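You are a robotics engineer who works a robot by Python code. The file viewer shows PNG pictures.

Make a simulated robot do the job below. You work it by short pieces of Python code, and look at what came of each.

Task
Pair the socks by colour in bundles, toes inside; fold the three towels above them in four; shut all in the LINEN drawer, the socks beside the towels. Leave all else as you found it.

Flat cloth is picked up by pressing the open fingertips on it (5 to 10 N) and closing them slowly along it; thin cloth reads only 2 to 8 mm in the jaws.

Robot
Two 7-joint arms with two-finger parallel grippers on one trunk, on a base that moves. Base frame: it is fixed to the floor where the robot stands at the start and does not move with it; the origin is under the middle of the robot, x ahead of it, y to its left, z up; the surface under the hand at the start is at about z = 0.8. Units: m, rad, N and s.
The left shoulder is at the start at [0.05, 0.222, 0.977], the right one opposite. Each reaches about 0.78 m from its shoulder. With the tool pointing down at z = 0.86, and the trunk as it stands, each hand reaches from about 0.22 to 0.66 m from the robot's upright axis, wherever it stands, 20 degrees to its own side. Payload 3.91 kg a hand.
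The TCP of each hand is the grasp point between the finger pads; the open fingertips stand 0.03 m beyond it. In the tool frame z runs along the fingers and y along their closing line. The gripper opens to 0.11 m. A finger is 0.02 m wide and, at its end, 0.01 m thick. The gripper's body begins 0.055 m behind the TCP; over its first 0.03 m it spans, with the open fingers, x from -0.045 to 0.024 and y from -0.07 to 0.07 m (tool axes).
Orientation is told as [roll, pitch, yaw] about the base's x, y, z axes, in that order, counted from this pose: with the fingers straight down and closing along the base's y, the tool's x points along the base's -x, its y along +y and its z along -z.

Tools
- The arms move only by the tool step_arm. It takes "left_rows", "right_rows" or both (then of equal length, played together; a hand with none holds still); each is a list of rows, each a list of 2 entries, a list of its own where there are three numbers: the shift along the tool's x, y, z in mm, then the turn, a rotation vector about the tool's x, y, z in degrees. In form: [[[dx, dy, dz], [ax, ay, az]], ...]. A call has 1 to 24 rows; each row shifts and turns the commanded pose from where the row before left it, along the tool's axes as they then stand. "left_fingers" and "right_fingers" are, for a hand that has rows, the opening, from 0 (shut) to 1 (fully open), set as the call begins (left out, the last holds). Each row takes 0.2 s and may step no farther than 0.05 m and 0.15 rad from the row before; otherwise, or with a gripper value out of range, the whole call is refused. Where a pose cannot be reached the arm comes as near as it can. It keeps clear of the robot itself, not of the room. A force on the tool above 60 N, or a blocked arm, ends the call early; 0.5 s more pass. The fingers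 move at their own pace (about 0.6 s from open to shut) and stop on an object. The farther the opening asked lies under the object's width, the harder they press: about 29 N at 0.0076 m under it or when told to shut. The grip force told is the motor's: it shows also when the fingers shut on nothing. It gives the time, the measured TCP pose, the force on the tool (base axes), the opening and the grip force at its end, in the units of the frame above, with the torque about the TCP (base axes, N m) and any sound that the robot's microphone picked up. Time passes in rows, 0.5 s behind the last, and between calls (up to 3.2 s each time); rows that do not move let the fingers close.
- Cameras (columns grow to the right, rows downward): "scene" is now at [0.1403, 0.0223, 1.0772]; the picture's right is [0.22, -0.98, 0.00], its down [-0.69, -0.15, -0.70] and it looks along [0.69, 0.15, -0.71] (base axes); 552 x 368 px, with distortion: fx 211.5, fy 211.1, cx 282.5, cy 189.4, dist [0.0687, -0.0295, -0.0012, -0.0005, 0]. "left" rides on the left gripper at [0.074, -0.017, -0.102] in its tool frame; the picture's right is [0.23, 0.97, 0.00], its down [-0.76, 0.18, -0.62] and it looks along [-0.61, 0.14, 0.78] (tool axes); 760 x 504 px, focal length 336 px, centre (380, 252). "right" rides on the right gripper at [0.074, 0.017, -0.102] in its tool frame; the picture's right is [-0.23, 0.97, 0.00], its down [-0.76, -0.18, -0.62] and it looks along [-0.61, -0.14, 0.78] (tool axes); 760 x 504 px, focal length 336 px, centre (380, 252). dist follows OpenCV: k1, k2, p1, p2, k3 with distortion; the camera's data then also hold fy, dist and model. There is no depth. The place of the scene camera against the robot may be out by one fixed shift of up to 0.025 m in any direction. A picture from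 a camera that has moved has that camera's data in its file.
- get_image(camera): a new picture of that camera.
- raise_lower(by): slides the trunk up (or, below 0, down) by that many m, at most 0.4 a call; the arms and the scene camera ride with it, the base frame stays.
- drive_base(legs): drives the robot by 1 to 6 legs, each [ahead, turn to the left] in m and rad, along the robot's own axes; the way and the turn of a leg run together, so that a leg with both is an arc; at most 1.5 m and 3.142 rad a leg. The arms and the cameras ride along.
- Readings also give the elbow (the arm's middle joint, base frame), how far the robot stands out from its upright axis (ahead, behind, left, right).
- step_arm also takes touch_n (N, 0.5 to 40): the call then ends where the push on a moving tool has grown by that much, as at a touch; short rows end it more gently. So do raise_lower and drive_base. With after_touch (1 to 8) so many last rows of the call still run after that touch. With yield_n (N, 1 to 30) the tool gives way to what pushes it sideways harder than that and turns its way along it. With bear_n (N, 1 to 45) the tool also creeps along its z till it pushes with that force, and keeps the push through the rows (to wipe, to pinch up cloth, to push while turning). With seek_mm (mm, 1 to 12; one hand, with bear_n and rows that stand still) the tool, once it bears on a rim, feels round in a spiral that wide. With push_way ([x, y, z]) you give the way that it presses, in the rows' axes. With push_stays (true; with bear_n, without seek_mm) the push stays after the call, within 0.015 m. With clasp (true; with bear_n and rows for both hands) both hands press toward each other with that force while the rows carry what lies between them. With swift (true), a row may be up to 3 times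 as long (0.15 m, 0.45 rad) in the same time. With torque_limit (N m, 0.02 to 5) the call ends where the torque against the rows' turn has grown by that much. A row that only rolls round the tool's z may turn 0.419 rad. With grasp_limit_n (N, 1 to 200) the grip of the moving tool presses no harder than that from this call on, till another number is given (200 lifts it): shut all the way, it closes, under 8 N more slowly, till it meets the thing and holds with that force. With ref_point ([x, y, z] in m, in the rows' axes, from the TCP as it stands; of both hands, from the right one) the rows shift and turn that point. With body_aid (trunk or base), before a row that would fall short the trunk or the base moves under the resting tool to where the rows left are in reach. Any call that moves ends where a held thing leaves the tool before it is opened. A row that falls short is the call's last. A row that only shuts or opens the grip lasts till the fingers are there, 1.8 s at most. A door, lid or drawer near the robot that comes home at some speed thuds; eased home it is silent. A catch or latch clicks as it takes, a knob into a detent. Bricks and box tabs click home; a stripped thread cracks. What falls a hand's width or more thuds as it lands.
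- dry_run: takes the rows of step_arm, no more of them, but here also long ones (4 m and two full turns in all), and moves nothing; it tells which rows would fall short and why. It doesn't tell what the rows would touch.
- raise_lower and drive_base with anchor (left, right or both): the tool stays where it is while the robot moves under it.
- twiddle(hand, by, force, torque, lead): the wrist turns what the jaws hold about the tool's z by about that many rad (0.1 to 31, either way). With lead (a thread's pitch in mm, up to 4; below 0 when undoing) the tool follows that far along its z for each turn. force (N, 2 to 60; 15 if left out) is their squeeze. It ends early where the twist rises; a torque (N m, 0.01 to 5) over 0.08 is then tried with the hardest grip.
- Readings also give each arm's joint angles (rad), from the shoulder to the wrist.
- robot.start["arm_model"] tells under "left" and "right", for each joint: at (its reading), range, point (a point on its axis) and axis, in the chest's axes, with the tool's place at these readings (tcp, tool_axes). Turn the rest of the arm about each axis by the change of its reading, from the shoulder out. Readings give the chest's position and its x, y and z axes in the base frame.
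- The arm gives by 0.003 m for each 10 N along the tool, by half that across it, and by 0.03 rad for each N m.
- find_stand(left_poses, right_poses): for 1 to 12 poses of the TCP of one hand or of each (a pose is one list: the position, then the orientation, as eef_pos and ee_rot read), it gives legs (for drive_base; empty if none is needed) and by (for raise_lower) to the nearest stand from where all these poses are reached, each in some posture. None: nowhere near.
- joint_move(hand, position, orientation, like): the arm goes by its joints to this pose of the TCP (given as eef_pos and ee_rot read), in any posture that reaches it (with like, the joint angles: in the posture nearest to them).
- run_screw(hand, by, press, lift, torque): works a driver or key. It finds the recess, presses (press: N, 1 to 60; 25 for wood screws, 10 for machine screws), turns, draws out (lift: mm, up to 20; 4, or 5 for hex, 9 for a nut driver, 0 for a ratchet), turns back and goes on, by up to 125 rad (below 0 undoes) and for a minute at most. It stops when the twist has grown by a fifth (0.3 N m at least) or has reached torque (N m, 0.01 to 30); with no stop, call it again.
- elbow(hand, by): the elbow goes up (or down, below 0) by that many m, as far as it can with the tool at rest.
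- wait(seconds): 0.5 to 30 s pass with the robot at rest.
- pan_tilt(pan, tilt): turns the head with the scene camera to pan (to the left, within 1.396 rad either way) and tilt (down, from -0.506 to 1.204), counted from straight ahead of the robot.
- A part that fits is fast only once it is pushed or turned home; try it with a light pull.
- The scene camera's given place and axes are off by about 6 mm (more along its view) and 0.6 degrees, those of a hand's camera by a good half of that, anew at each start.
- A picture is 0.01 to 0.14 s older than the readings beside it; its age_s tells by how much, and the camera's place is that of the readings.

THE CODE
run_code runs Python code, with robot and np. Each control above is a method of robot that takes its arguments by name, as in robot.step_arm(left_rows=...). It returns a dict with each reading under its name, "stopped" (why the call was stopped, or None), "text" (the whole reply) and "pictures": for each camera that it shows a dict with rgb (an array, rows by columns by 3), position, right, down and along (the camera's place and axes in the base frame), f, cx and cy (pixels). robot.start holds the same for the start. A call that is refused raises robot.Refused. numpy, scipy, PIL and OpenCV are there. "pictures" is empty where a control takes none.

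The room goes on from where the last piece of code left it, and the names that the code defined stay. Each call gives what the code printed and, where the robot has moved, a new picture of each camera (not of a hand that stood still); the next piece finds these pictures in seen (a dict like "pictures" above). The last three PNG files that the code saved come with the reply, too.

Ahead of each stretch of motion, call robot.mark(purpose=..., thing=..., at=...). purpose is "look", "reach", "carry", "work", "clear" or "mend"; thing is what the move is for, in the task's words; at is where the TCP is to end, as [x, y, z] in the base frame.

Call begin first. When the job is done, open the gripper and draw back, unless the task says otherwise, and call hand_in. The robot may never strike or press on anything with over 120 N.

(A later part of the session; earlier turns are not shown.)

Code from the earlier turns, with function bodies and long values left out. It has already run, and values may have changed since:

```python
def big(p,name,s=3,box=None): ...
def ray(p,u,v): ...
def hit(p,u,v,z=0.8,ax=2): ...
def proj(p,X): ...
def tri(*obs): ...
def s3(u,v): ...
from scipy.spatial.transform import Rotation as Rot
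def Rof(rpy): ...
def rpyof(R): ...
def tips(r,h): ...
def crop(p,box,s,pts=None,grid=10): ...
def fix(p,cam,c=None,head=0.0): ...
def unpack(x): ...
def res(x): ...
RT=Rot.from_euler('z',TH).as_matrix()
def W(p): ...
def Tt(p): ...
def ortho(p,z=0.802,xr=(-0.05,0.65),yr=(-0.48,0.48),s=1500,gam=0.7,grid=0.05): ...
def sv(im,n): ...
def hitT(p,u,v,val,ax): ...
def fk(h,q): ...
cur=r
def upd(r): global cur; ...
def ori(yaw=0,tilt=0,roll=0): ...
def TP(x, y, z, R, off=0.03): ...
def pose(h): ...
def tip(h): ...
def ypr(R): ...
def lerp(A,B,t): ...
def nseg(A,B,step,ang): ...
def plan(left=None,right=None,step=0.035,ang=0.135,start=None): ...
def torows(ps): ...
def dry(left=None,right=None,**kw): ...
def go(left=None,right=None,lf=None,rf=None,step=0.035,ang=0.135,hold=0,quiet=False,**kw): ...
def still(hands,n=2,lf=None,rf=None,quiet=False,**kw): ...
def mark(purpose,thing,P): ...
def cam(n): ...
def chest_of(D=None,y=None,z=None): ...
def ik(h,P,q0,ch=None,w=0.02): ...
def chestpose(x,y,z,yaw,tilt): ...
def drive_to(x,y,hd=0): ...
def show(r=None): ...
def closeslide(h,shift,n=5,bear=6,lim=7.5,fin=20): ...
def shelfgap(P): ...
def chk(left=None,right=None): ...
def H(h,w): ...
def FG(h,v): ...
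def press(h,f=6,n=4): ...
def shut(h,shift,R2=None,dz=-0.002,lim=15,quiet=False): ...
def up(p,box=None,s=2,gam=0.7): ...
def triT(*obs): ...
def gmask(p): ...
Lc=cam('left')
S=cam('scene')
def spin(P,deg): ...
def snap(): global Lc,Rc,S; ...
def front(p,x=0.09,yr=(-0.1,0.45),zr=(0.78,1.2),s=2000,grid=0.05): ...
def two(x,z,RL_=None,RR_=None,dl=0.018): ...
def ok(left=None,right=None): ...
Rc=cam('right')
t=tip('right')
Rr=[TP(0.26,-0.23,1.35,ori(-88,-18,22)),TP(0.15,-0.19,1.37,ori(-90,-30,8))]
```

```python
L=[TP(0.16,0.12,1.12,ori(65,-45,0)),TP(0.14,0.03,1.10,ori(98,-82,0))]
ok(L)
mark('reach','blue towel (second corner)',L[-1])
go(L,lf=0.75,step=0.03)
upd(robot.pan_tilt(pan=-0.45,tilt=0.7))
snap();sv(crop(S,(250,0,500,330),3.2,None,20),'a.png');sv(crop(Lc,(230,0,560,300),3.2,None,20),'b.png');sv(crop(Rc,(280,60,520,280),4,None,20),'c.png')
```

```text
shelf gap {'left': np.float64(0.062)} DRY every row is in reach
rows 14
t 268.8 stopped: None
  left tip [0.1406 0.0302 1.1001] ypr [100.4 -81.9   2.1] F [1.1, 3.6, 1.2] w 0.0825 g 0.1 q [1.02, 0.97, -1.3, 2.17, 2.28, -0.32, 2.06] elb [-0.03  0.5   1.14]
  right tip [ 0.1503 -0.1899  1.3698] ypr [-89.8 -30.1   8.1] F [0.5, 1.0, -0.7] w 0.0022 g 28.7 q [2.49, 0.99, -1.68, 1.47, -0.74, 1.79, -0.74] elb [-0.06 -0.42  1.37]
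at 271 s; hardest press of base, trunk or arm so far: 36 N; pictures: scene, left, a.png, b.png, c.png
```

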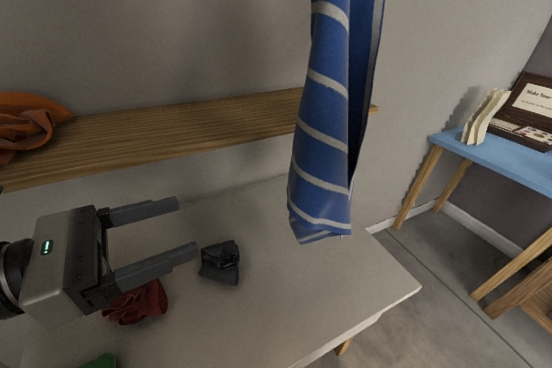

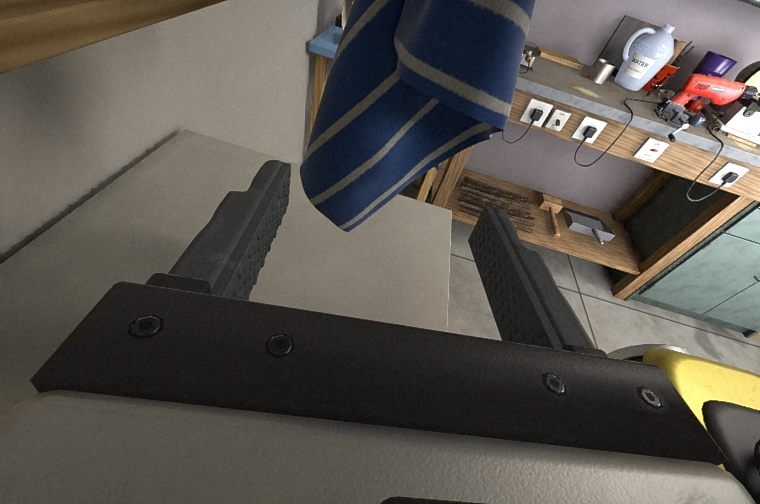

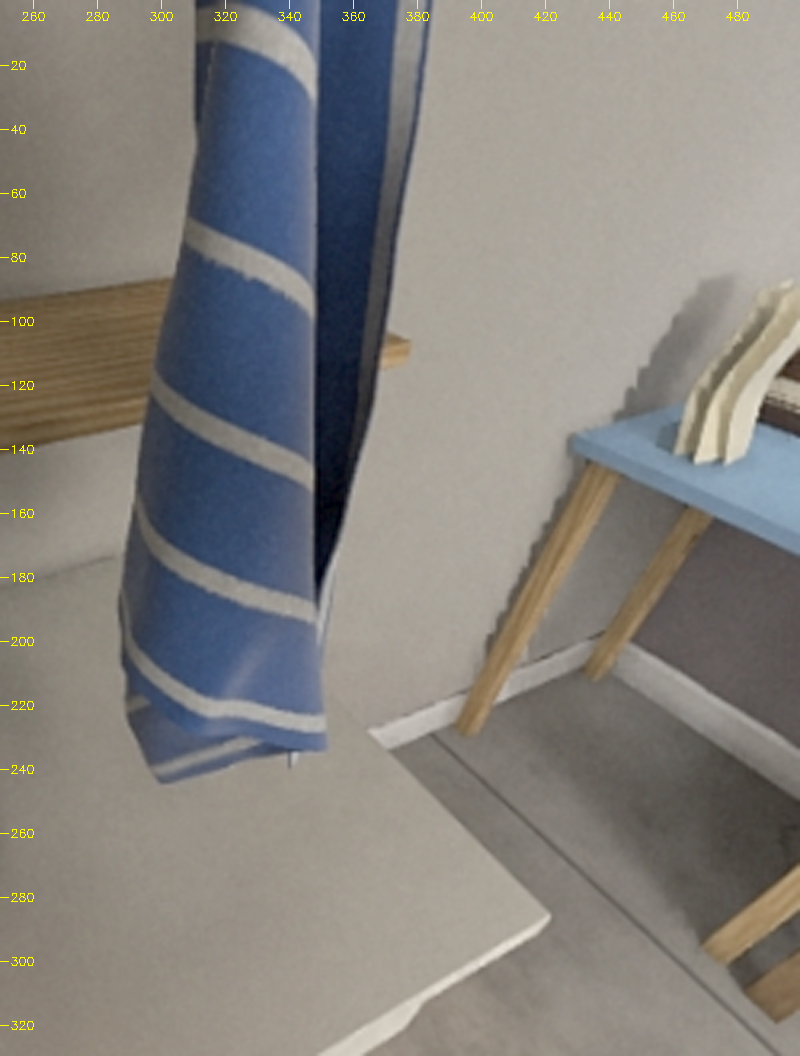

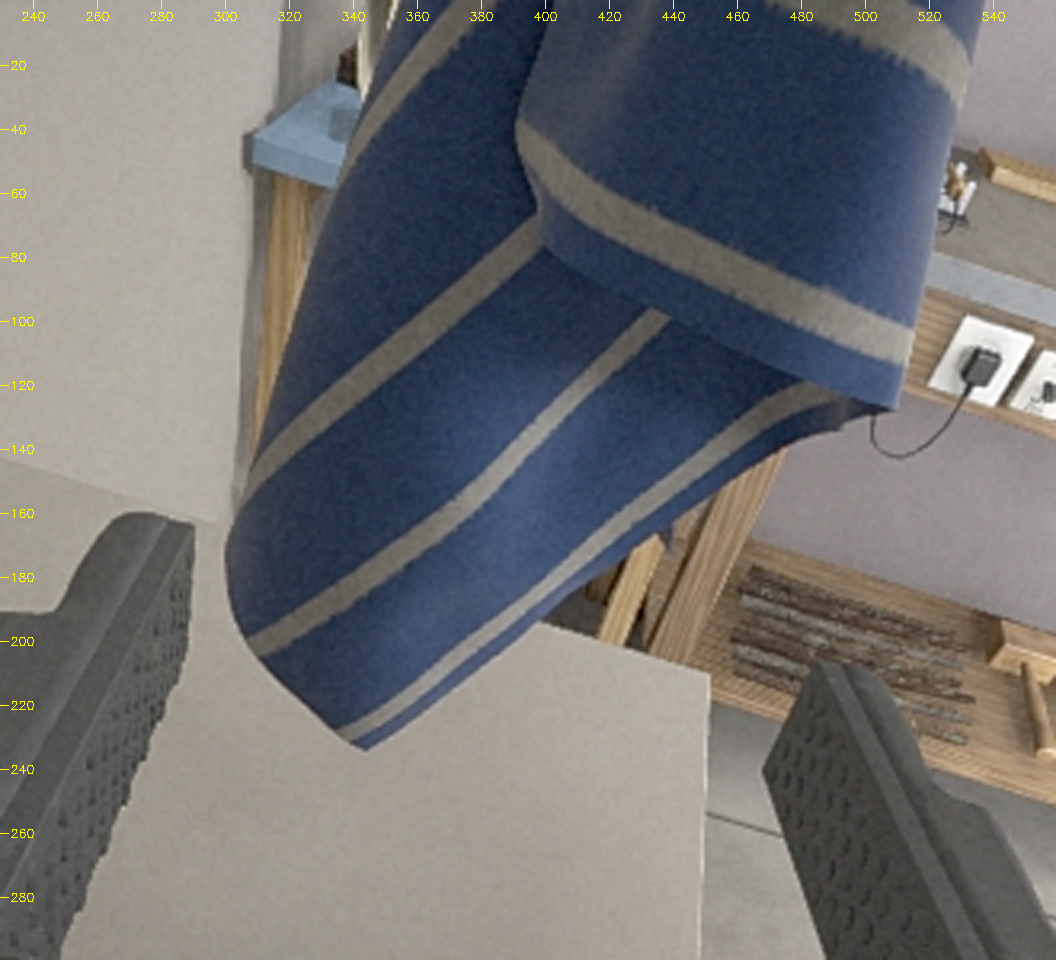

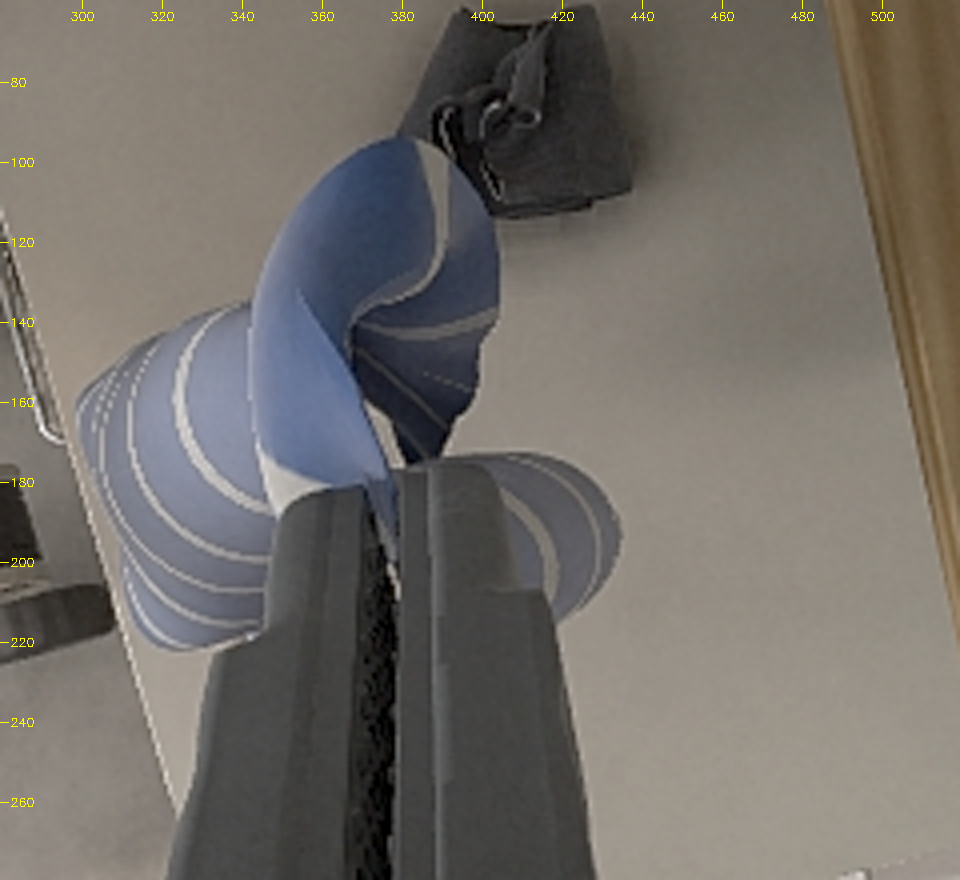

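```python
print('C',triT((S,300,244),(Lc,343,234)))
print('fold',triT((S,351,233),(Lc,510,128)))
print('D?',triT((S,341,238),(Lc,491,134)))
print('B?',triT((S,297,219),(Lc,400,78)))
```

```text
C (array([ 0.1787, -0.1729,  0.8777]), [array([-0.1,  0.6]), array([-0.4, -1. ])])
fold (array([ 0.0475, -0.17  ,  1.074 ]), [array([-0. ,  0.9]), array([-0.4, -1.3])])
D? (array([ 0.0584, -0.1643,  1.0616]), [array([ 0.1, -2.9]), array([1.6, 4.1])])
B? (array([ 0.1344, -0.1265,  1.0795]), [array([ -2.9, -17.7]), array([17.6, 33.3])])
at 271 s; hardest press of base, trunk or arm so far: 36 N; pictures: none, as the robot has not moved
```

```python
Pr=pose('right')
Rr=[spin(Pr,55),spin(Pr,110)]
L=[TP(0.135,0.025,1.05,ori(98,-84,0)),TP(0.13,0.02,1.0,ori(98,-85,0))]
ok(L,Rr)
go(L,Rr,ang=0.11,hold=6)
```

```text
shelf gap {'left': np.float64(0.12), 'right': np.float64(0.282)} DRY every row is in reach
rows 24
t 276.8 stopped: None
  left tip [0.1299 0.0192 1.    ] ypr [ 98.3 -85.1   0.2] F [0.1, 2.8, -0.6] w 0.0825 g 0.2 q [0.58, 0.83, -1.14, 2.0, 2.38, -0.4, 1.59] elb [-0.06  0.47  1.05]
  right tip [ 0.1504 -0.1898  1.3696] ypr [159.    3.3 -30.9] F [0.2, 1.2, -0.5] w 0.0022 g 29.4 q [2.7, 0.95, -2.0, 1.47, -0.62, 1.72, 1.08] elb [-0.09 -0.41  1.39]
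at 277 s; hardest press of base, trunk or arm so far: 36 N; pictures: scene, right, left
```

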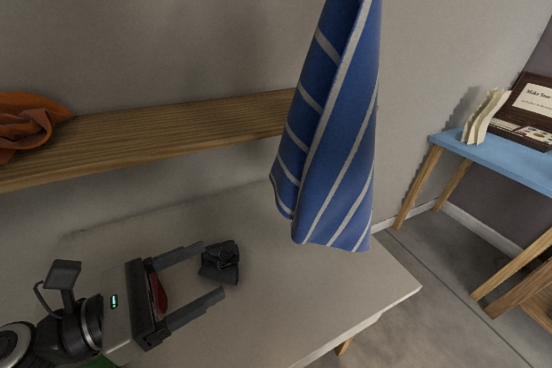

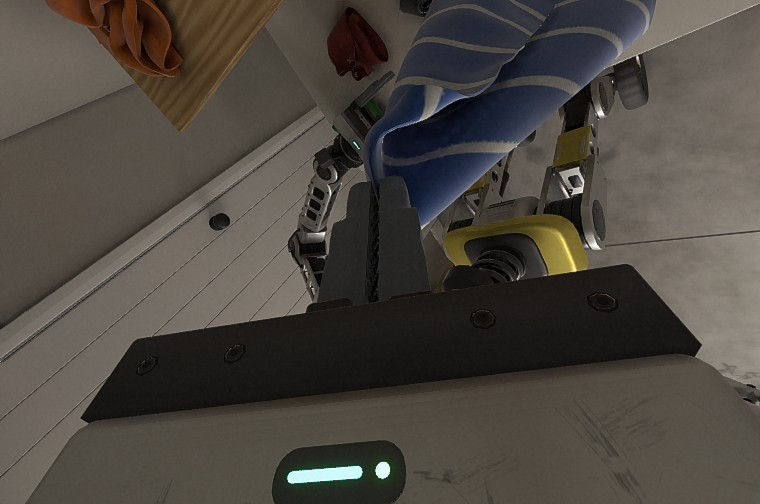

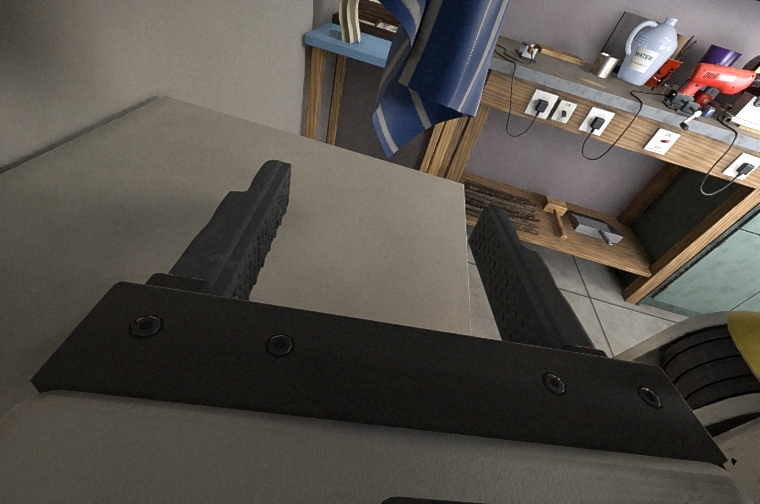

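```python
snap();sv(crop(S,(250,60,420,300),4.4,None,20),'a.png');sv(crop(Lc,(230,0,560,300),3.2,None,20),'b.png')
```

```text
at 277 s; hardest press of base, trunk or arm so far: 36 N; pictures: a.png, b.png
```

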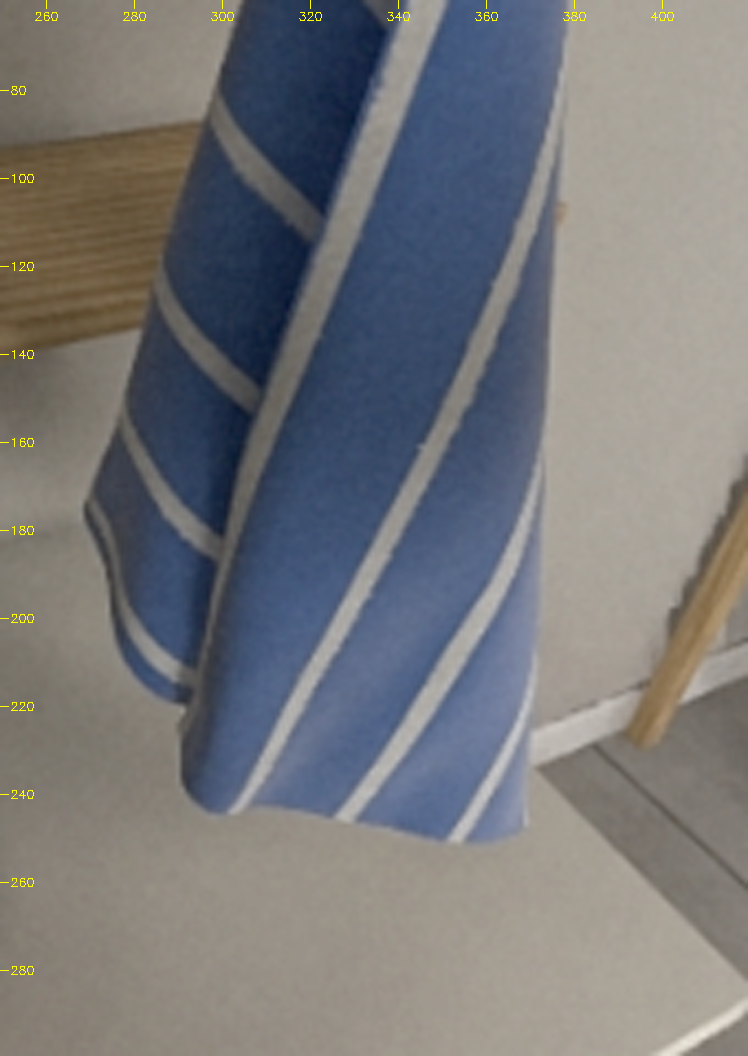

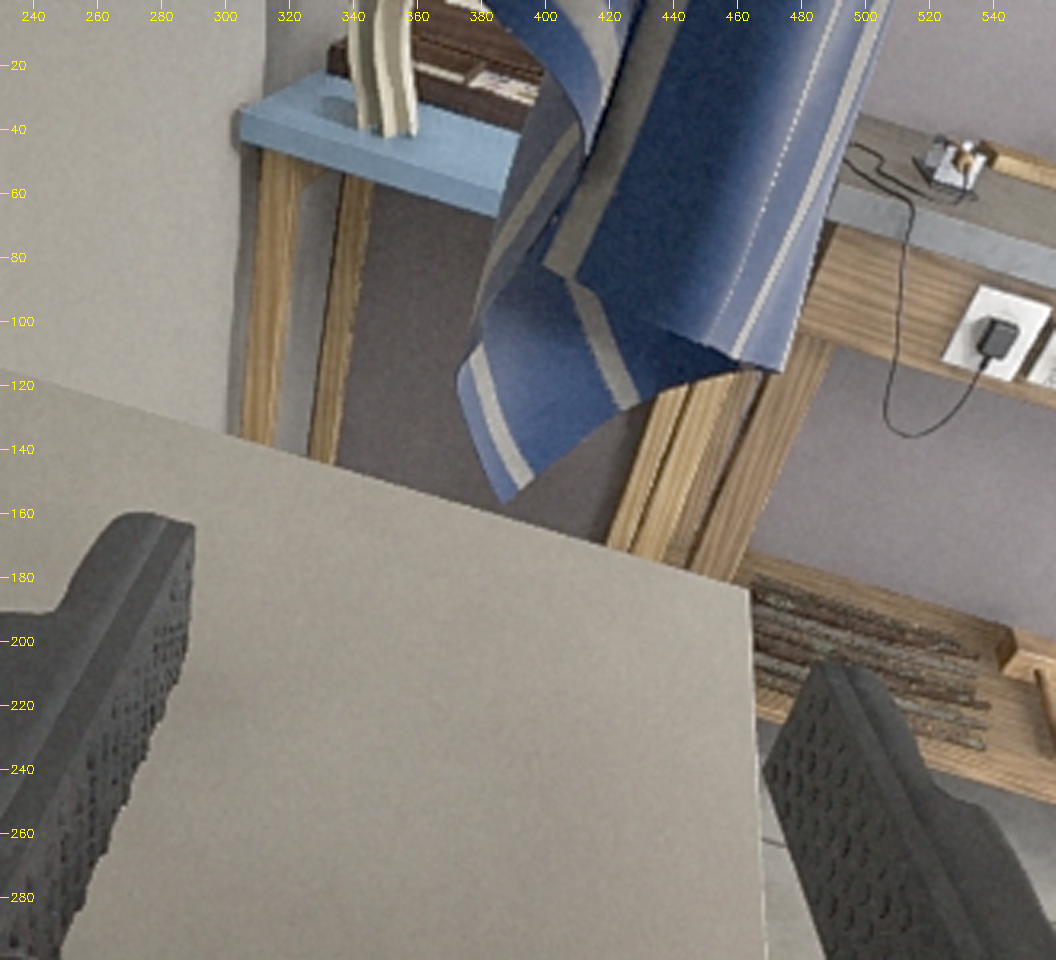

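```python
print('D',triT((S,290,224),(Lc,399,82)))
print('s2',triT((S,302,244),(Lc,452,108)))
print('s3',triT((S,327,246),(Lc,460,112)))
print('s4',triT((S,353,251),(Lc,470,114)))
print('Bfold',triT((S,288,219),(Lc,412,45)))
for z in(0.98,1.0,1.02): print(hitT(S,290,224,z,2),hitT(S,292,238,z,2),hitT(S,302,244,z,2),hitT(S,327,246,z,2))
```

```text
D (array([ 0.1449, -0.1264,  1.0097]), [array([0.2, 0.8]), array([-1.1, -1.7])])
s2 (array([ 0.1012, -0.1273,  1.0029]), [array([0.1, 1. ]), array([-1.2, -2. ])])
s3 (array([ 0.0879, -0.1716,  0.9879]), [array([0.1, 0.8]), array([-0.9, -1.4])])
s4 (array([ 0.0692, -0.2171,  0.9734]), [array([-0.1, -0.5]), array([0.5, 0.8])])
Bfold (array([ 0.1405, -0.1191,  1.0348]), [array([-0.1, -0.5]), array([0.7, 1.3])])
[ 0.1689 -0.1388  0.98  ] [ 0.1366 -0.1267  0.98  ] [ 0.1167 -0.1372  0.98  ] [ 0.0935 -0.1765  0.98  ]
[ 0.1539 -0.1308  1.    ] [ 0.1235 -0.1194  1.    ] [ 0.1049 -0.1293  1.    ] [ 0.0831 -0.1662  1.    ]
[ 0.1389 -0.1228  1.02  ] [ 0.1105 -0.1121  1.02  ] [ 0.093  -0.1214  1.02  ] [ 0.0726 -0.1559  1.02  ]
at 277 s; hardest press of base, trunk or arm so far: 36 N; pictures: none, as the robot has not moved
```

```python
def simik(h,ws):
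    q=np.array(cur[h+'_joint angles']);ps=plan(**H(h,ws),step=0.02,ang=0.1)[h];em=0;zmin=9
    for P in ps[1:]:
        q,e,pts=ik(h,P,q);em=max(em,e);zmin=min(zmin,pts[5][2])
    print(h,'q',np.round(q,2),'maxerr',round(em,4),'elb',np.round(pts[3],2),'wrist',np.round(pts[5],2),'wrist zmin',round(zmin,3))
Pr=pose('right')
Rn=Rot.from_rotvec(RT@[np.radians(28),0,0]).as_matrix()@Pr[1];print(ypr(Rn),RT.T@Rn[:,2])
Rr=[TP(0.155,-0.06,1.465,Rn)]
chk(None,Rr);simik('right',Rr)
for yaw,tilt,roll in((0,158,0),(180,-158,0),(135,-155,0),(45,-180,22)):
    Rt=ori(yaw,tilt,roll);print(yaw,tilt,np.round(RT.T@Rt,2).T.tolist())
    L=[TP(0.13,0.07,1.04,ori(98,-125,0)),TP(0.105,0.01,1.07,Rt),TP(0.125,0.008,1.125,Rt)]
    chk(L);simik('left',L)
```

```text
[162.8  12.6 -57.6] [ 0.1373  0.8411 -0.5231]
shelf gap {'right': np.float64(0.288)} DRY every row is in reach
right q [ 2.62  0.82 -1.86  1.42 -0.3   1.31  1.24] maxerr 0.0 elb [-0.06 -0.38  1.41] wrist [ 0.12 -0.25  1.58] wrist zmin 1.563
0 158 [[0.93, -0.0, -0.37], [-0.0, 1.0, 0.0], [0.37, 0.0, 0.93]]
shelf gap {'left': np.float64(0.148)} DRY left hand would fall short: row 3, 4 (row 3: the arm would meet the robot's body; short by 0.044 m and 0.977 rad; another posture of the arm reaches the last pose; with body_aid the robot looks for a place from which the rows are in reach)
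left q [-0.21 -0.36 -0.45  1.56  2.81 -1.24  2.73] maxerr 0.0203 elb [-0.22  0.15  0.95] wrist [0.04 0.03 0.92] wrist zmin 0.853
180 -158 [[-0.93, 0.0, 0.37], [-0.0, -1.0, 0.0], [0.37, -0.0, 0.93]]
shelf gap {'left': np.float64(0.148)} DRY left hand would fall short: row 2, 3, 4 (row 2: the arm would meet the robot's body; short by 0.003 m and 0.052 rad; another posture of the arm reaches the last pose; with body_aid the robot looks for a place from which the rows are in reach)
left q [-0.2  -0.36 -0.45  1.55  2.83 -1.25 -0.42] maxerr 0.0169 elb [-0.22  0.15  0.95] wrist [0.04 0.03 0.92] wrist zmin 0.867
135 -155 [[-0.64, 0.64, 0.42], [-0.71, -0.71, 0.0], [0.3, -0.3, 0.91]]
shelf gap {'left': np.float64(0.148)} DRY left hand would fall short: row 2, 3 (row 2: the arm would meet the robot's body; short by 0.028 m and 0.279 rad; another posture of the arm reaches the last pose; with body_aid the robot looks for a place from which the rows are in reach)
left q [-0.11 -0.15 -0.5   1.63  2.81 -1.12  0.35] maxerr 0.0001 elb [-0.2   0.21  0.93] wrist [0.06 0.07 0.93] wrist zmin 0.871
45 -180 [[0.71, 0.71, 0.0], [-0.66, 0.66, -0.37], [-0.26, 0.26, 0.93]]
shelf gap {'left': np.float64(0.112)} DRY left hand would fall short: row 2, 3 (row 2: the arm would meet the robot's body; short by 0.036 m and 0.559 rad; the last pose is in reach with the trunk moved by -0.05 m; with body_aid the robot looks for a place from which the rows are in reach)
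left q [ 0.31 -0.27 -0.46  1.09  2.83 -1.92  1.74] maxerr 0.0882 elb [-0.08  0.18  0.96] wrist [0.17 0.03 0.92] wrist zmin 0.857
at 277 s; hardest press of base, trunk or arm so far: 36 N; pictures: scene
```

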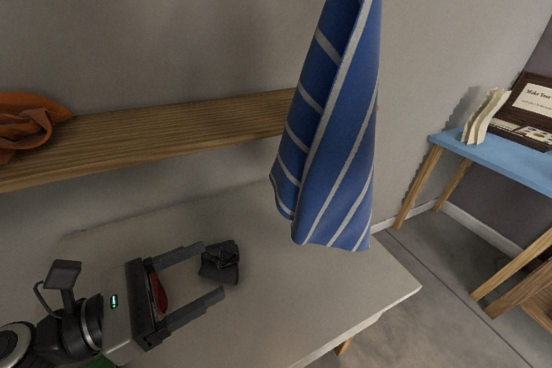

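```python
Rn=Rot.from_rotvec(RT@[np.radians(25),0,0]).as_matrix()@spin(Pr,-90)[1];print(ypr(Rn),RT.T@Rn[:,2])
Rr=[TP(0.19,-0.02,1.46,Rn)]
chk(None,Rr);simik('right',Rr)
for yaw,tilt in((90,-132),(100,-132),(110,-130)):
    Rt=ori(yaw,tilt,0)
    L=[TP(0.13,0.12,1.03,ori(yaw,-110,0)),TP(0.125,0.02,1.07,Rt),TP(0.125,-0.055,1.08,Rt),TP(0.125,-0.055,1.12,Rt)]
    chk(L);simik('left',L)
```

```text
[-123.8  -53.   -19.8] [ 0.1373  0.8126 -0.5664]
shelf gap {'right': np.float64(0.288)} DRY every row is in reach
right q [ 2.38  0.68 -1.56  1.28 -0.54  1.36 -0.23] maxerr 0.0 elb [-0.01 -0.35  1.4 ] wrist [ 0.16 -0.2   1.58] wrist zmin 1.561
shelf gap {'left': np.float64(0.125)} DRY every row is in reach
left q [ 0.3   0.19 -0.79  1.64  2.75 -0.9   1.1 ] maxerr 0.0001 elb [-0.08  0.31  0.95] wrist [0.12 0.11 0.97] wrist zmin 0.923
shelf gap {'left': np.float64(0.139)} DRY every row is in reach
left q [ 0.19  0.17 -0.75  1.73  2.72 -0.78  0.97] maxerr 0.0 elb [-0.11  0.3   0.94] wrist [0.1  0.11 0.97] wrist zmin 0.923
shelf gap {'left': np.float64(0.148)} DRY every row is in reach
left q [ 0.1   0.16 -0.74  1.84  2.72 -0.62  0.82] maxerr 0.0001 elb [-0.14  0.3   0.93] wrist [0.07 0.1  0.98] wrist zmin 0.929
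at 277 s; hardest press of base, trunk or arm so far: 36 N; pictures: scene
```

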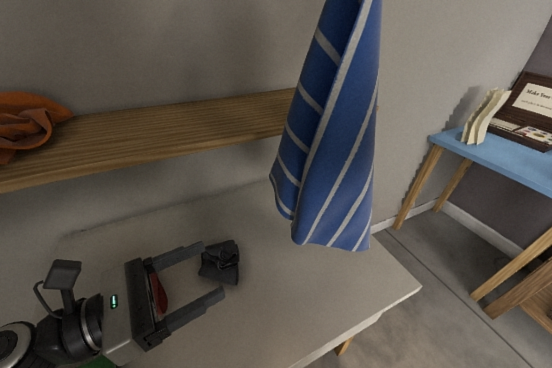

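```python
Rn=Rot.from_rotvec(RT@[np.radians(18),0,0]).as_matrix()@spin(Pr,-95)[1]
Rr=[TP(0.19,-0.03,1.46,Rn)]
L=[TP(0.125,0.085,1.035,ori(95,-128,0))]
ok(L,Rr)
mark('reach','blue towel (second corner)',L[-1])
go(L,Rr,lf=0.4,step=0.009,ang=0.08,hold=2)
upd(robot.pan_tilt(pan=-0.15,tilt=0.72))
upd(robot.wait(seconds=5))
snap();sv(crop(S,(200,60,420,330),4,None,20),'a.png');sv(crop(Lc,(200,0,560,300),3,None,20),'b.png')
```

```text
shelf gap {'left': np.float64(0.148), 'right': np.float64(0.288)} DRY every row is in reach
rows 23
t 281.8 stopped: None
  left tip [0.1246 0.0852 1.0353] ypr [ -84.7  -52.  -179.5] F [0.3, 2.2, -3.1] w 0.0444 g 0.1 q [0.0, 0.26, -0.31, 1.58, 2.53, -1.32, 1.27] elb [-0.16  0.34  0.94]
  right tip [ 0.1899 -0.0305  1.4596] ypr [-112.1  -48.2   -8.3] F [-0.2, 0.5, -0.1] w 0.0022 g 28.5 q [2.41, 0.62, -1.56, 1.2, -0.59, 1.5, -0.32] elb [-0.01 -0.34  1.42]
at 289 s; hardest press of base, trunk or arm so far: 36 N; pictures: scene, right, left, a.png, b.png
```

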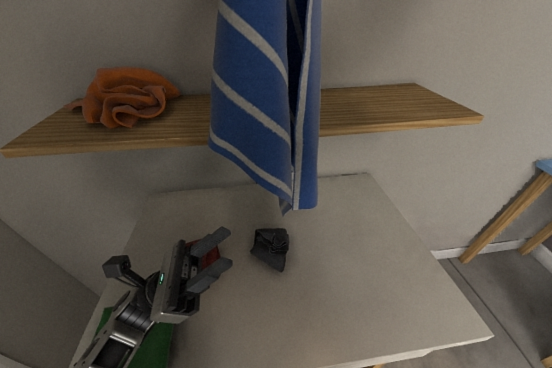

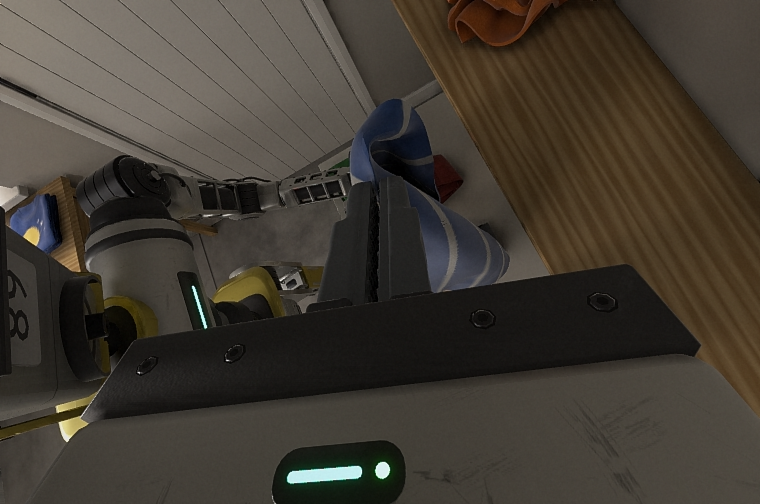

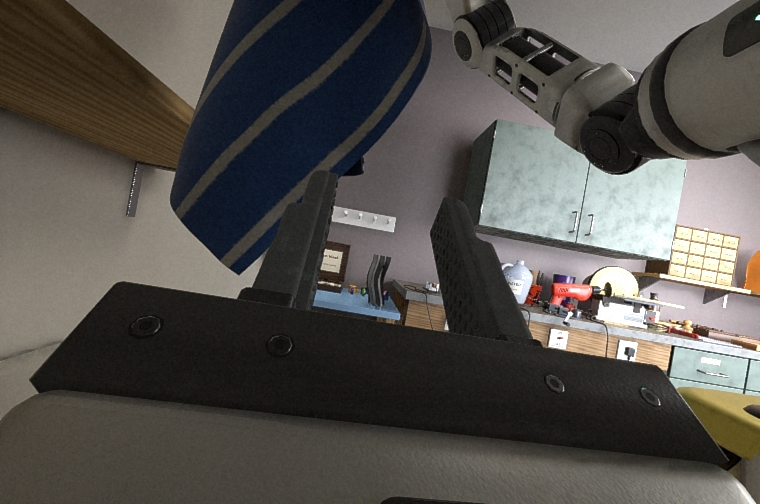

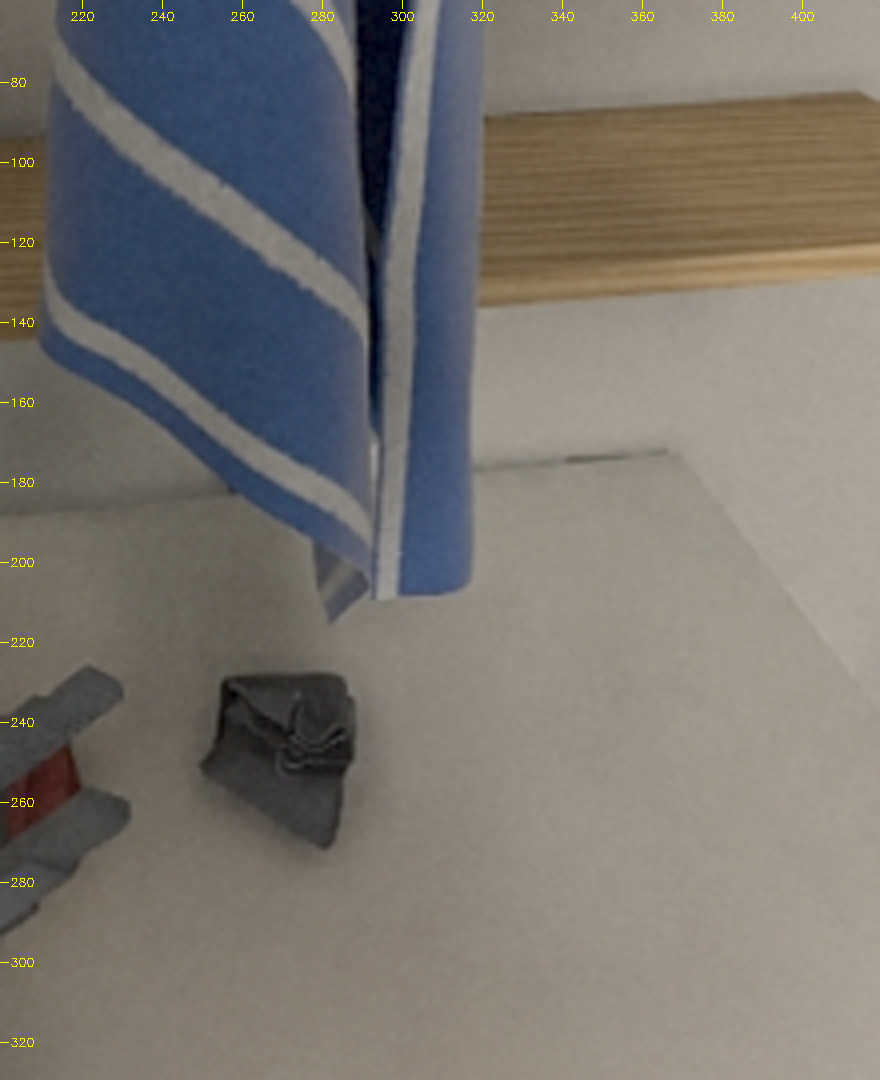

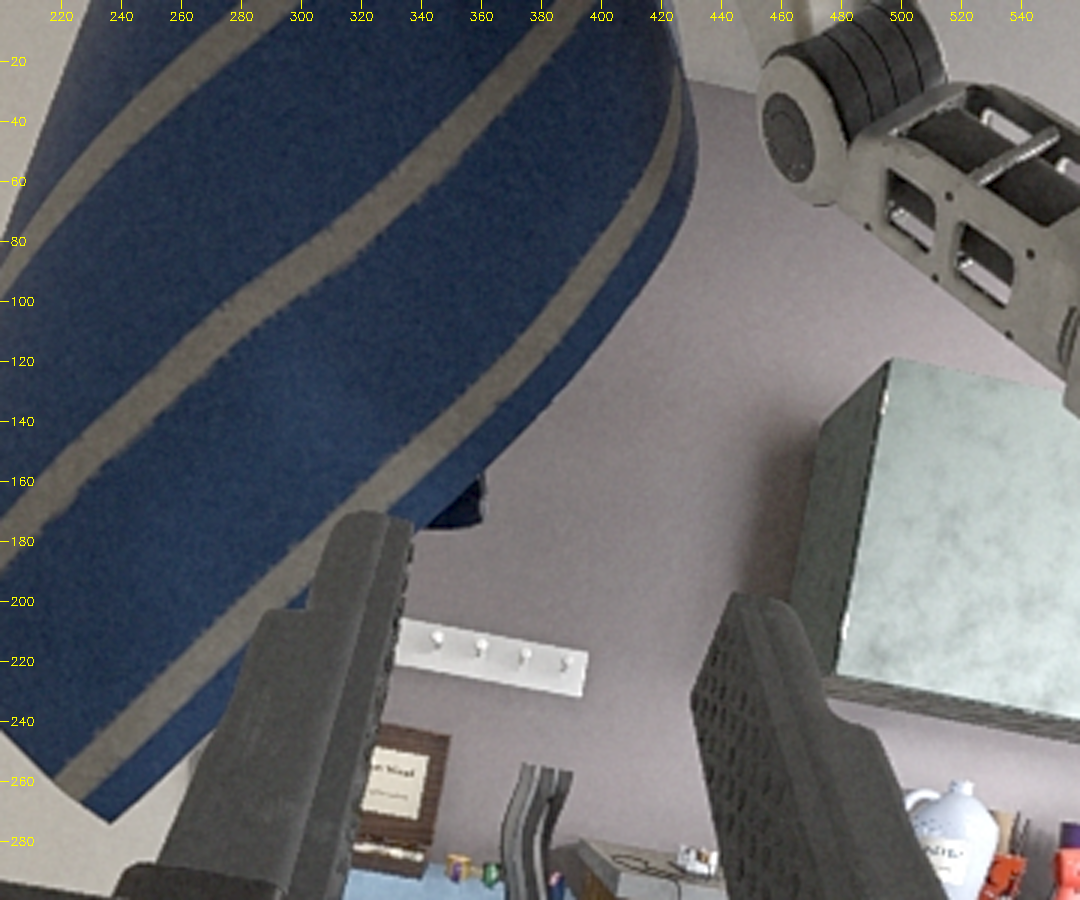

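```python
A_=tip('right')
def onsphere(p,u,v,C,r):
    o,d=ray(p,u,v);o=Tt(o);d=RT.T@d;b=d@(o-C);disc=b*b-((o-C)@(o-C)-r*r)
    if disc<0: return None
    return o+(-b+np.sqrt(disc))*d
print('D sphere',onsphere(S,292.5,209,A_,0.366),'s2',onsphere(S,317,206,A_,0.375))
print('D tri',triT((S,292.5,209),(Lc,360,174)),triT((S,317,206),(Lc,343,175)))
print('C',triT((S,282,215),(Lc,236,274)))
for uv in((431,55),(420,87),(384,132),(360,156),(337,177),(300,203),(268,247)):
    print(uv,[np.round(proj(S,W(hitT(Lc,*uv,y,1)))[0],0).tolist()+np.round(hitT(Lc,*uv,y,1),3).tolist() for y in(0.02,0.0,-0.02)])
```

```text
D sphere [ 0.1223 -0.0148  1.1003] s2 [ 0.1329 -0.053   1.0896]
D tri (array([ 0.145 , -0.0206,  1.0711]), [array([0.6, 2. ]), array([-2.6, -3.4])]) (array([ 0.1556, -0.0597,  1.0711]), [array([-0.9, -2.5]), array([3.1, 3.9])])
C (array([ 0.2181, -0.0135,  0.9805]), [array([0.1, 0.4]), array([-0.9, -0.9])])
(431, 55) [[266.0, 195.0, 0.11, 0.02, 1.143], [283.0, 186.0, 0.108, 0.0, 1.155], [302.0, 177.0, 0.106, -0.02, 1.167]]
(420, 87) [[267.0, 205.0, 0.113, 0.02, 1.122], [283.0, 199.0, 0.111, 0.0, 1.132], [300.0, 192.0, 0.11, -0.02, 1.142]]
(384, 132) [[267.0, 213.0, 0.131, 0.02, 1.089], [281.0, 208.0, 0.131, 0.0, 1.096], [295.0, 203.0, 0.13, -0.02, 1.103]]
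(360, 156) [[267.0, 215.0, 0.143, 0.02, 1.071], [280.0, 210.0, 0.144, 0.0, 1.077], [293.0, 206.0, 0.145, -0.02, 1.082]]
(337, 177) [[267.0, 216.0, 0.155, 0.02, 1.056], [279.0, 212.0, 0.157, 0.0, 1.059], [291.0, 208.0, 0.159, -0.02, 1.063]]
(300, 203) [[266.0, 215.0, 0.175, 0.02, 1.035], [277.0, 211.0, 0.179, 0.0, 1.037], [288.0, 208.0, 0.183, -0.02, 1.039]]
(268, 247) [[266.0, 220.0, 0.189, 0.02, 1.005], [277.0, 217.0, 0.195, 0.0, 1.004], [287.0, 214.0, 0.2, -0.02, 1.003]]
at 289 s; hardest press of base, trunk or arm so far: 36 N; pictures: none, as the robot has not moved
```

```python
Rt=ori(108,-143,0)
L=[TP(0.137,0.02,1.025,ori(103,-137,0)),TP(0.146,-0.043,1.035,Rt)]
ok(L+[TP(0.146,-0.048,1.096,Rt)]);simik('left',L)
mark('reach','blue towel (second corner)',TP(0.146,-0.048,1.096,Rt))
go(L,lf=0.36,step=0.018)
snap();sv(crop(S,(240,140,360,280),6,None,10),'a.png');sv(crop(Lc,(260,20,520,260),4,None,20),'b.png')
```

```text
shelf gap {'left': np.float64(0.14)} DRY left hand would fall short: row 2 (row 2: the arm would meet the robot's body; short by 0.033 m and 0.07 rad; another posture of the arm reaches the last pose; with body_aid the robot looks for a place from which the rows are in reach)
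Traceback (most recent call last):
  File "code84", line 4, in <module>
    ok(L+[TP(0.146,-0.048,1.096,Rt)]);simik('left',L)
    ~~^^^^^^^^^^^^^^^^^^^^^^^^^^^^^^^
  File "code61", line 3, in ok
    t=chk(left,right);assert 'every row is in reach' in t and 'short' not in t
                             ^^^^^^^^^^^^^^^^^^^^^^^^^^^^^^^^^^^^^^^^^^^^^^^^^
AssertionError
at 289 s; hardest press of base, trunk or arm so far: 36 N; pictures: scene
```

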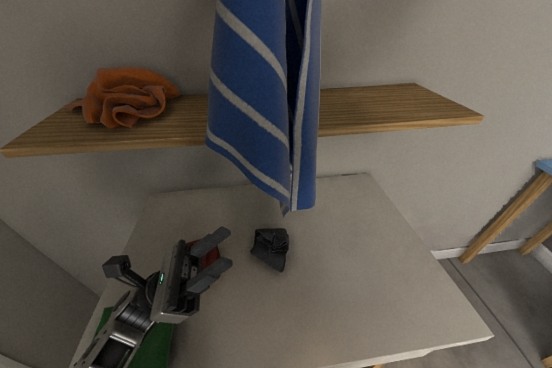

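```python
for yaw,t0,t1,z0 in((108,-128,-142,1.035),(100,-132,-143,1.035),(100,-125,-140,1.037),(95,-135,-143,1.037)):
    L=[TP(0.137,0.02,1.03,ori(yaw,t0,0)),TP(0.146,-0.043,z0,ori(yaw,t0,0)),TP(0.146,-0.048,1.096,ori(yaw,t1,0))]
    print(yaw,t0,t1);chk(L)
```

```text
108 -128 -142
shelf gap {'left': np.float64(0.14)} DRY left hand would fall short: row 3 (row 3: the arm would meet the robot's body; short by 0.045 m and 0.192 rad; another posture of the arm reaches the last pose; with body_aid the robot looks for a place from which the rows are in reach)
100 -132 -143
shelf gap {'left': np.float64(0.129)} DRY every row is in reach
100 -125 -140
shelf gap {'left': np.float64(0.128)} DRY every row is in reach
95 -135 -143
shelf gap {'left': np.float64(0.123)} DRY every row is in reach
at 289 s; hardest press of base, trunk or arm so far: 36 N; pictures: scene
```

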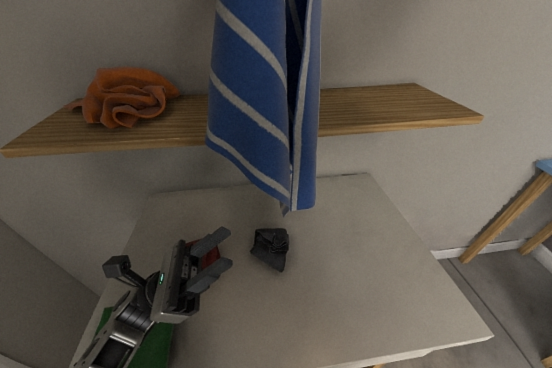

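```python
Rt=ori(100,-134,0)
L=[TP(0.137,0.02,1.028,Rt),TP(0.146,-0.043,1.035,Rt)]
ok(L+[TP(0.146,-0.048,1.096,ori(100,-143,0))])
mark('reach','blue towel (second corner)',TP(0.146,-0.048,1.096,Rt))
go(L,lf=0.36,step=0.018)
snap();sv(crop(S,(240,140,360,280),6,None,10),'a.png');sv(crop(Lc,(260,0,520,240),4,None,20),'b.png')
```

```text
shelf gap {'left': np.float64(0.129)} DRY every row is in reach
rows 8
t 291.3 stopped: None
  left tip [ 0.1469 -0.0428  1.0352] ypr [-80.  -46.2 180. ] F [0.5, 3.5, -2.6] w 0.0392 g 0.0 q [0.13, -0.01, -0.53, 1.35, 2.55, -1.18, 0.98] elb [-0.13  0.25  0.93]
  right tip [ 0.1897 -0.0306  1.4599] ypr [-112.2  -48.2   -8.3] F [0.1, 0.9, 0.9] w 0.0022 g 29.1 q [2.41, 0.62, -1.56, 1.2, -0.59, 1.5, -0.32] elb [-0.01 -0.34  1.42]
at 292 s; hardest press of base, trunk or arm so far: 36 N; pictures: scene, left, a.png, b.png
```

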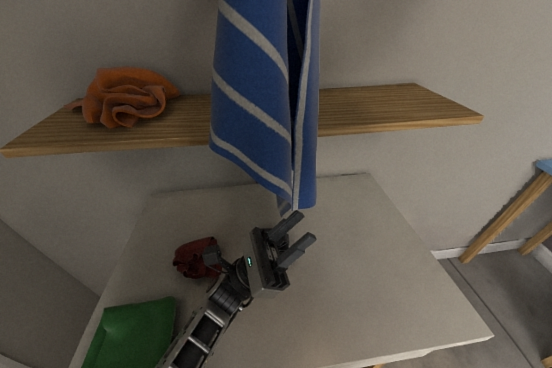

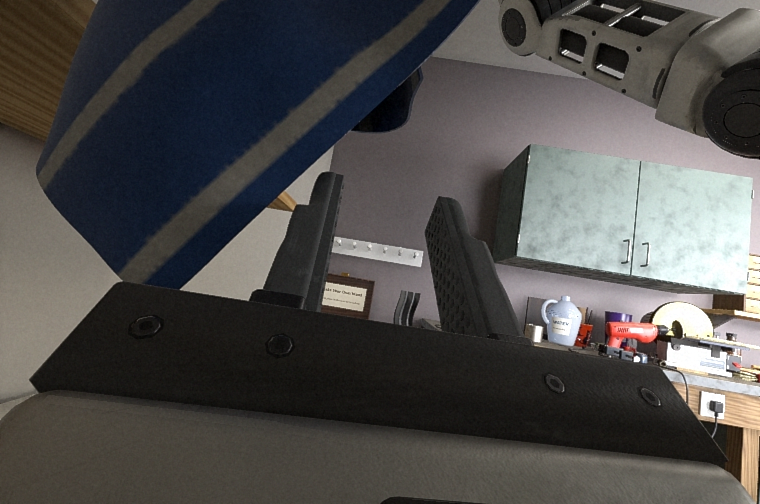

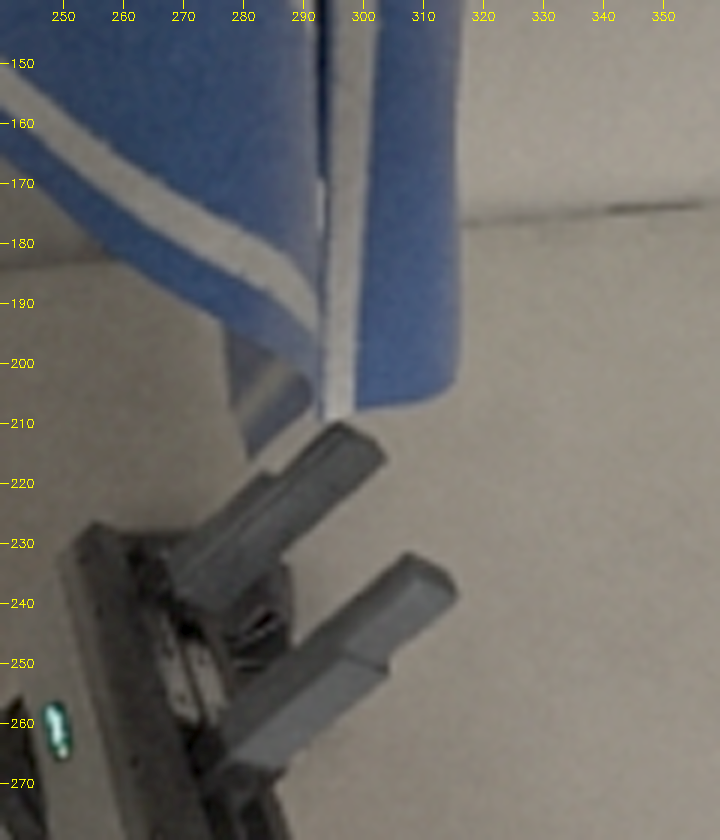

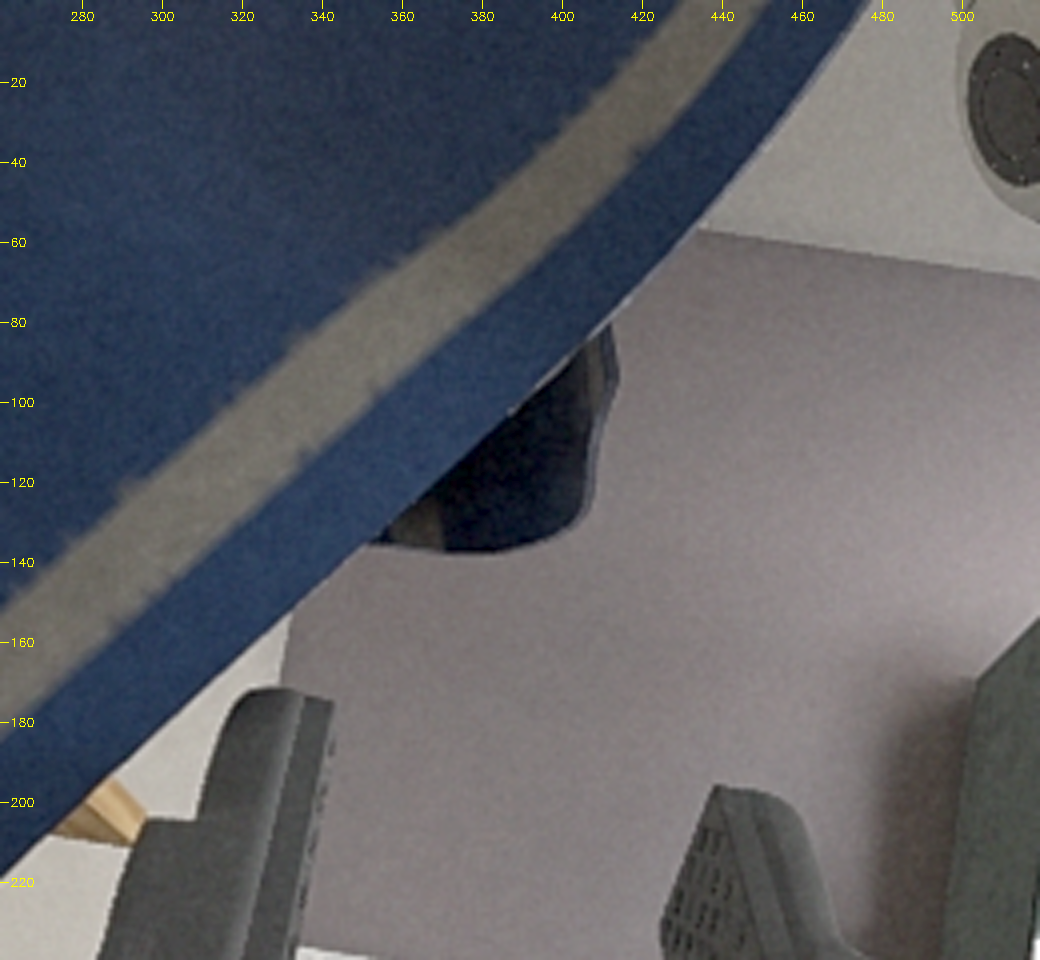

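```python
print('D',triT((S,292.7,209.5),(Lc,414,94)))
print('e',triT((S,310,206.5),(Lc,405,129)))
print('f',triT((S,315.5,202),(Lc,380,137)))
```

```text
D (array([ 0.1429, -0.0202,  1.0746]), [array([0.5, 0.9]), array([-2.3, -3.4])])
e (array([ 0.1451, -0.0477,  1.074 ]), [array([0.6, 1.2]), array([-2.7, -3.5])])
f (array([ 0.1562, -0.059 ,  1.0727]), [array([0.3, 0.5]), array([-1.1, -1.5])])
at 292 s; hardest press of base, trunk or arm so far: 36 N; pictures: none, as the robot has not moved
```

```python
P=TP(0.143,-0.043,1.099,ori(100,-143,0))
go([P],lf=0.3,step=0.011,quiet=True)
sv(cam('left')['rgb'],'a.png')
still(['left'],4,lf=0)
snap();sv(crop(S,(240,140,360,280),6,None,10),'b.png')
```

```text
t 296.9 stopped: None
  left tip [ 0.1427 -0.0427  1.0991] ypr [-80.4 -36.8 179.6] F [0.0, 3.0, -5.4] w 0.0019 g 29.3 q [0.15, -0.03, -0.6, 1.46, 2.7, -1.12, 0.94] elb [-0.12  0.25  0.94]
  right tip [ 0.1899 -0.0307  1.4596] ypr [-112.3  -48.2   -8.4] F [0.0, 0.4, 0.4] w 0.0022 g 28.9 q [2.41, 0.62, -1.56, 1.2, -0.59, 1.5, -0.32] elb [-0.01 -0.34  1.42]
at 297 s; hardest press of base, trunk or arm so far: 36 N; pictures: scene, left, a.png, b.png
```

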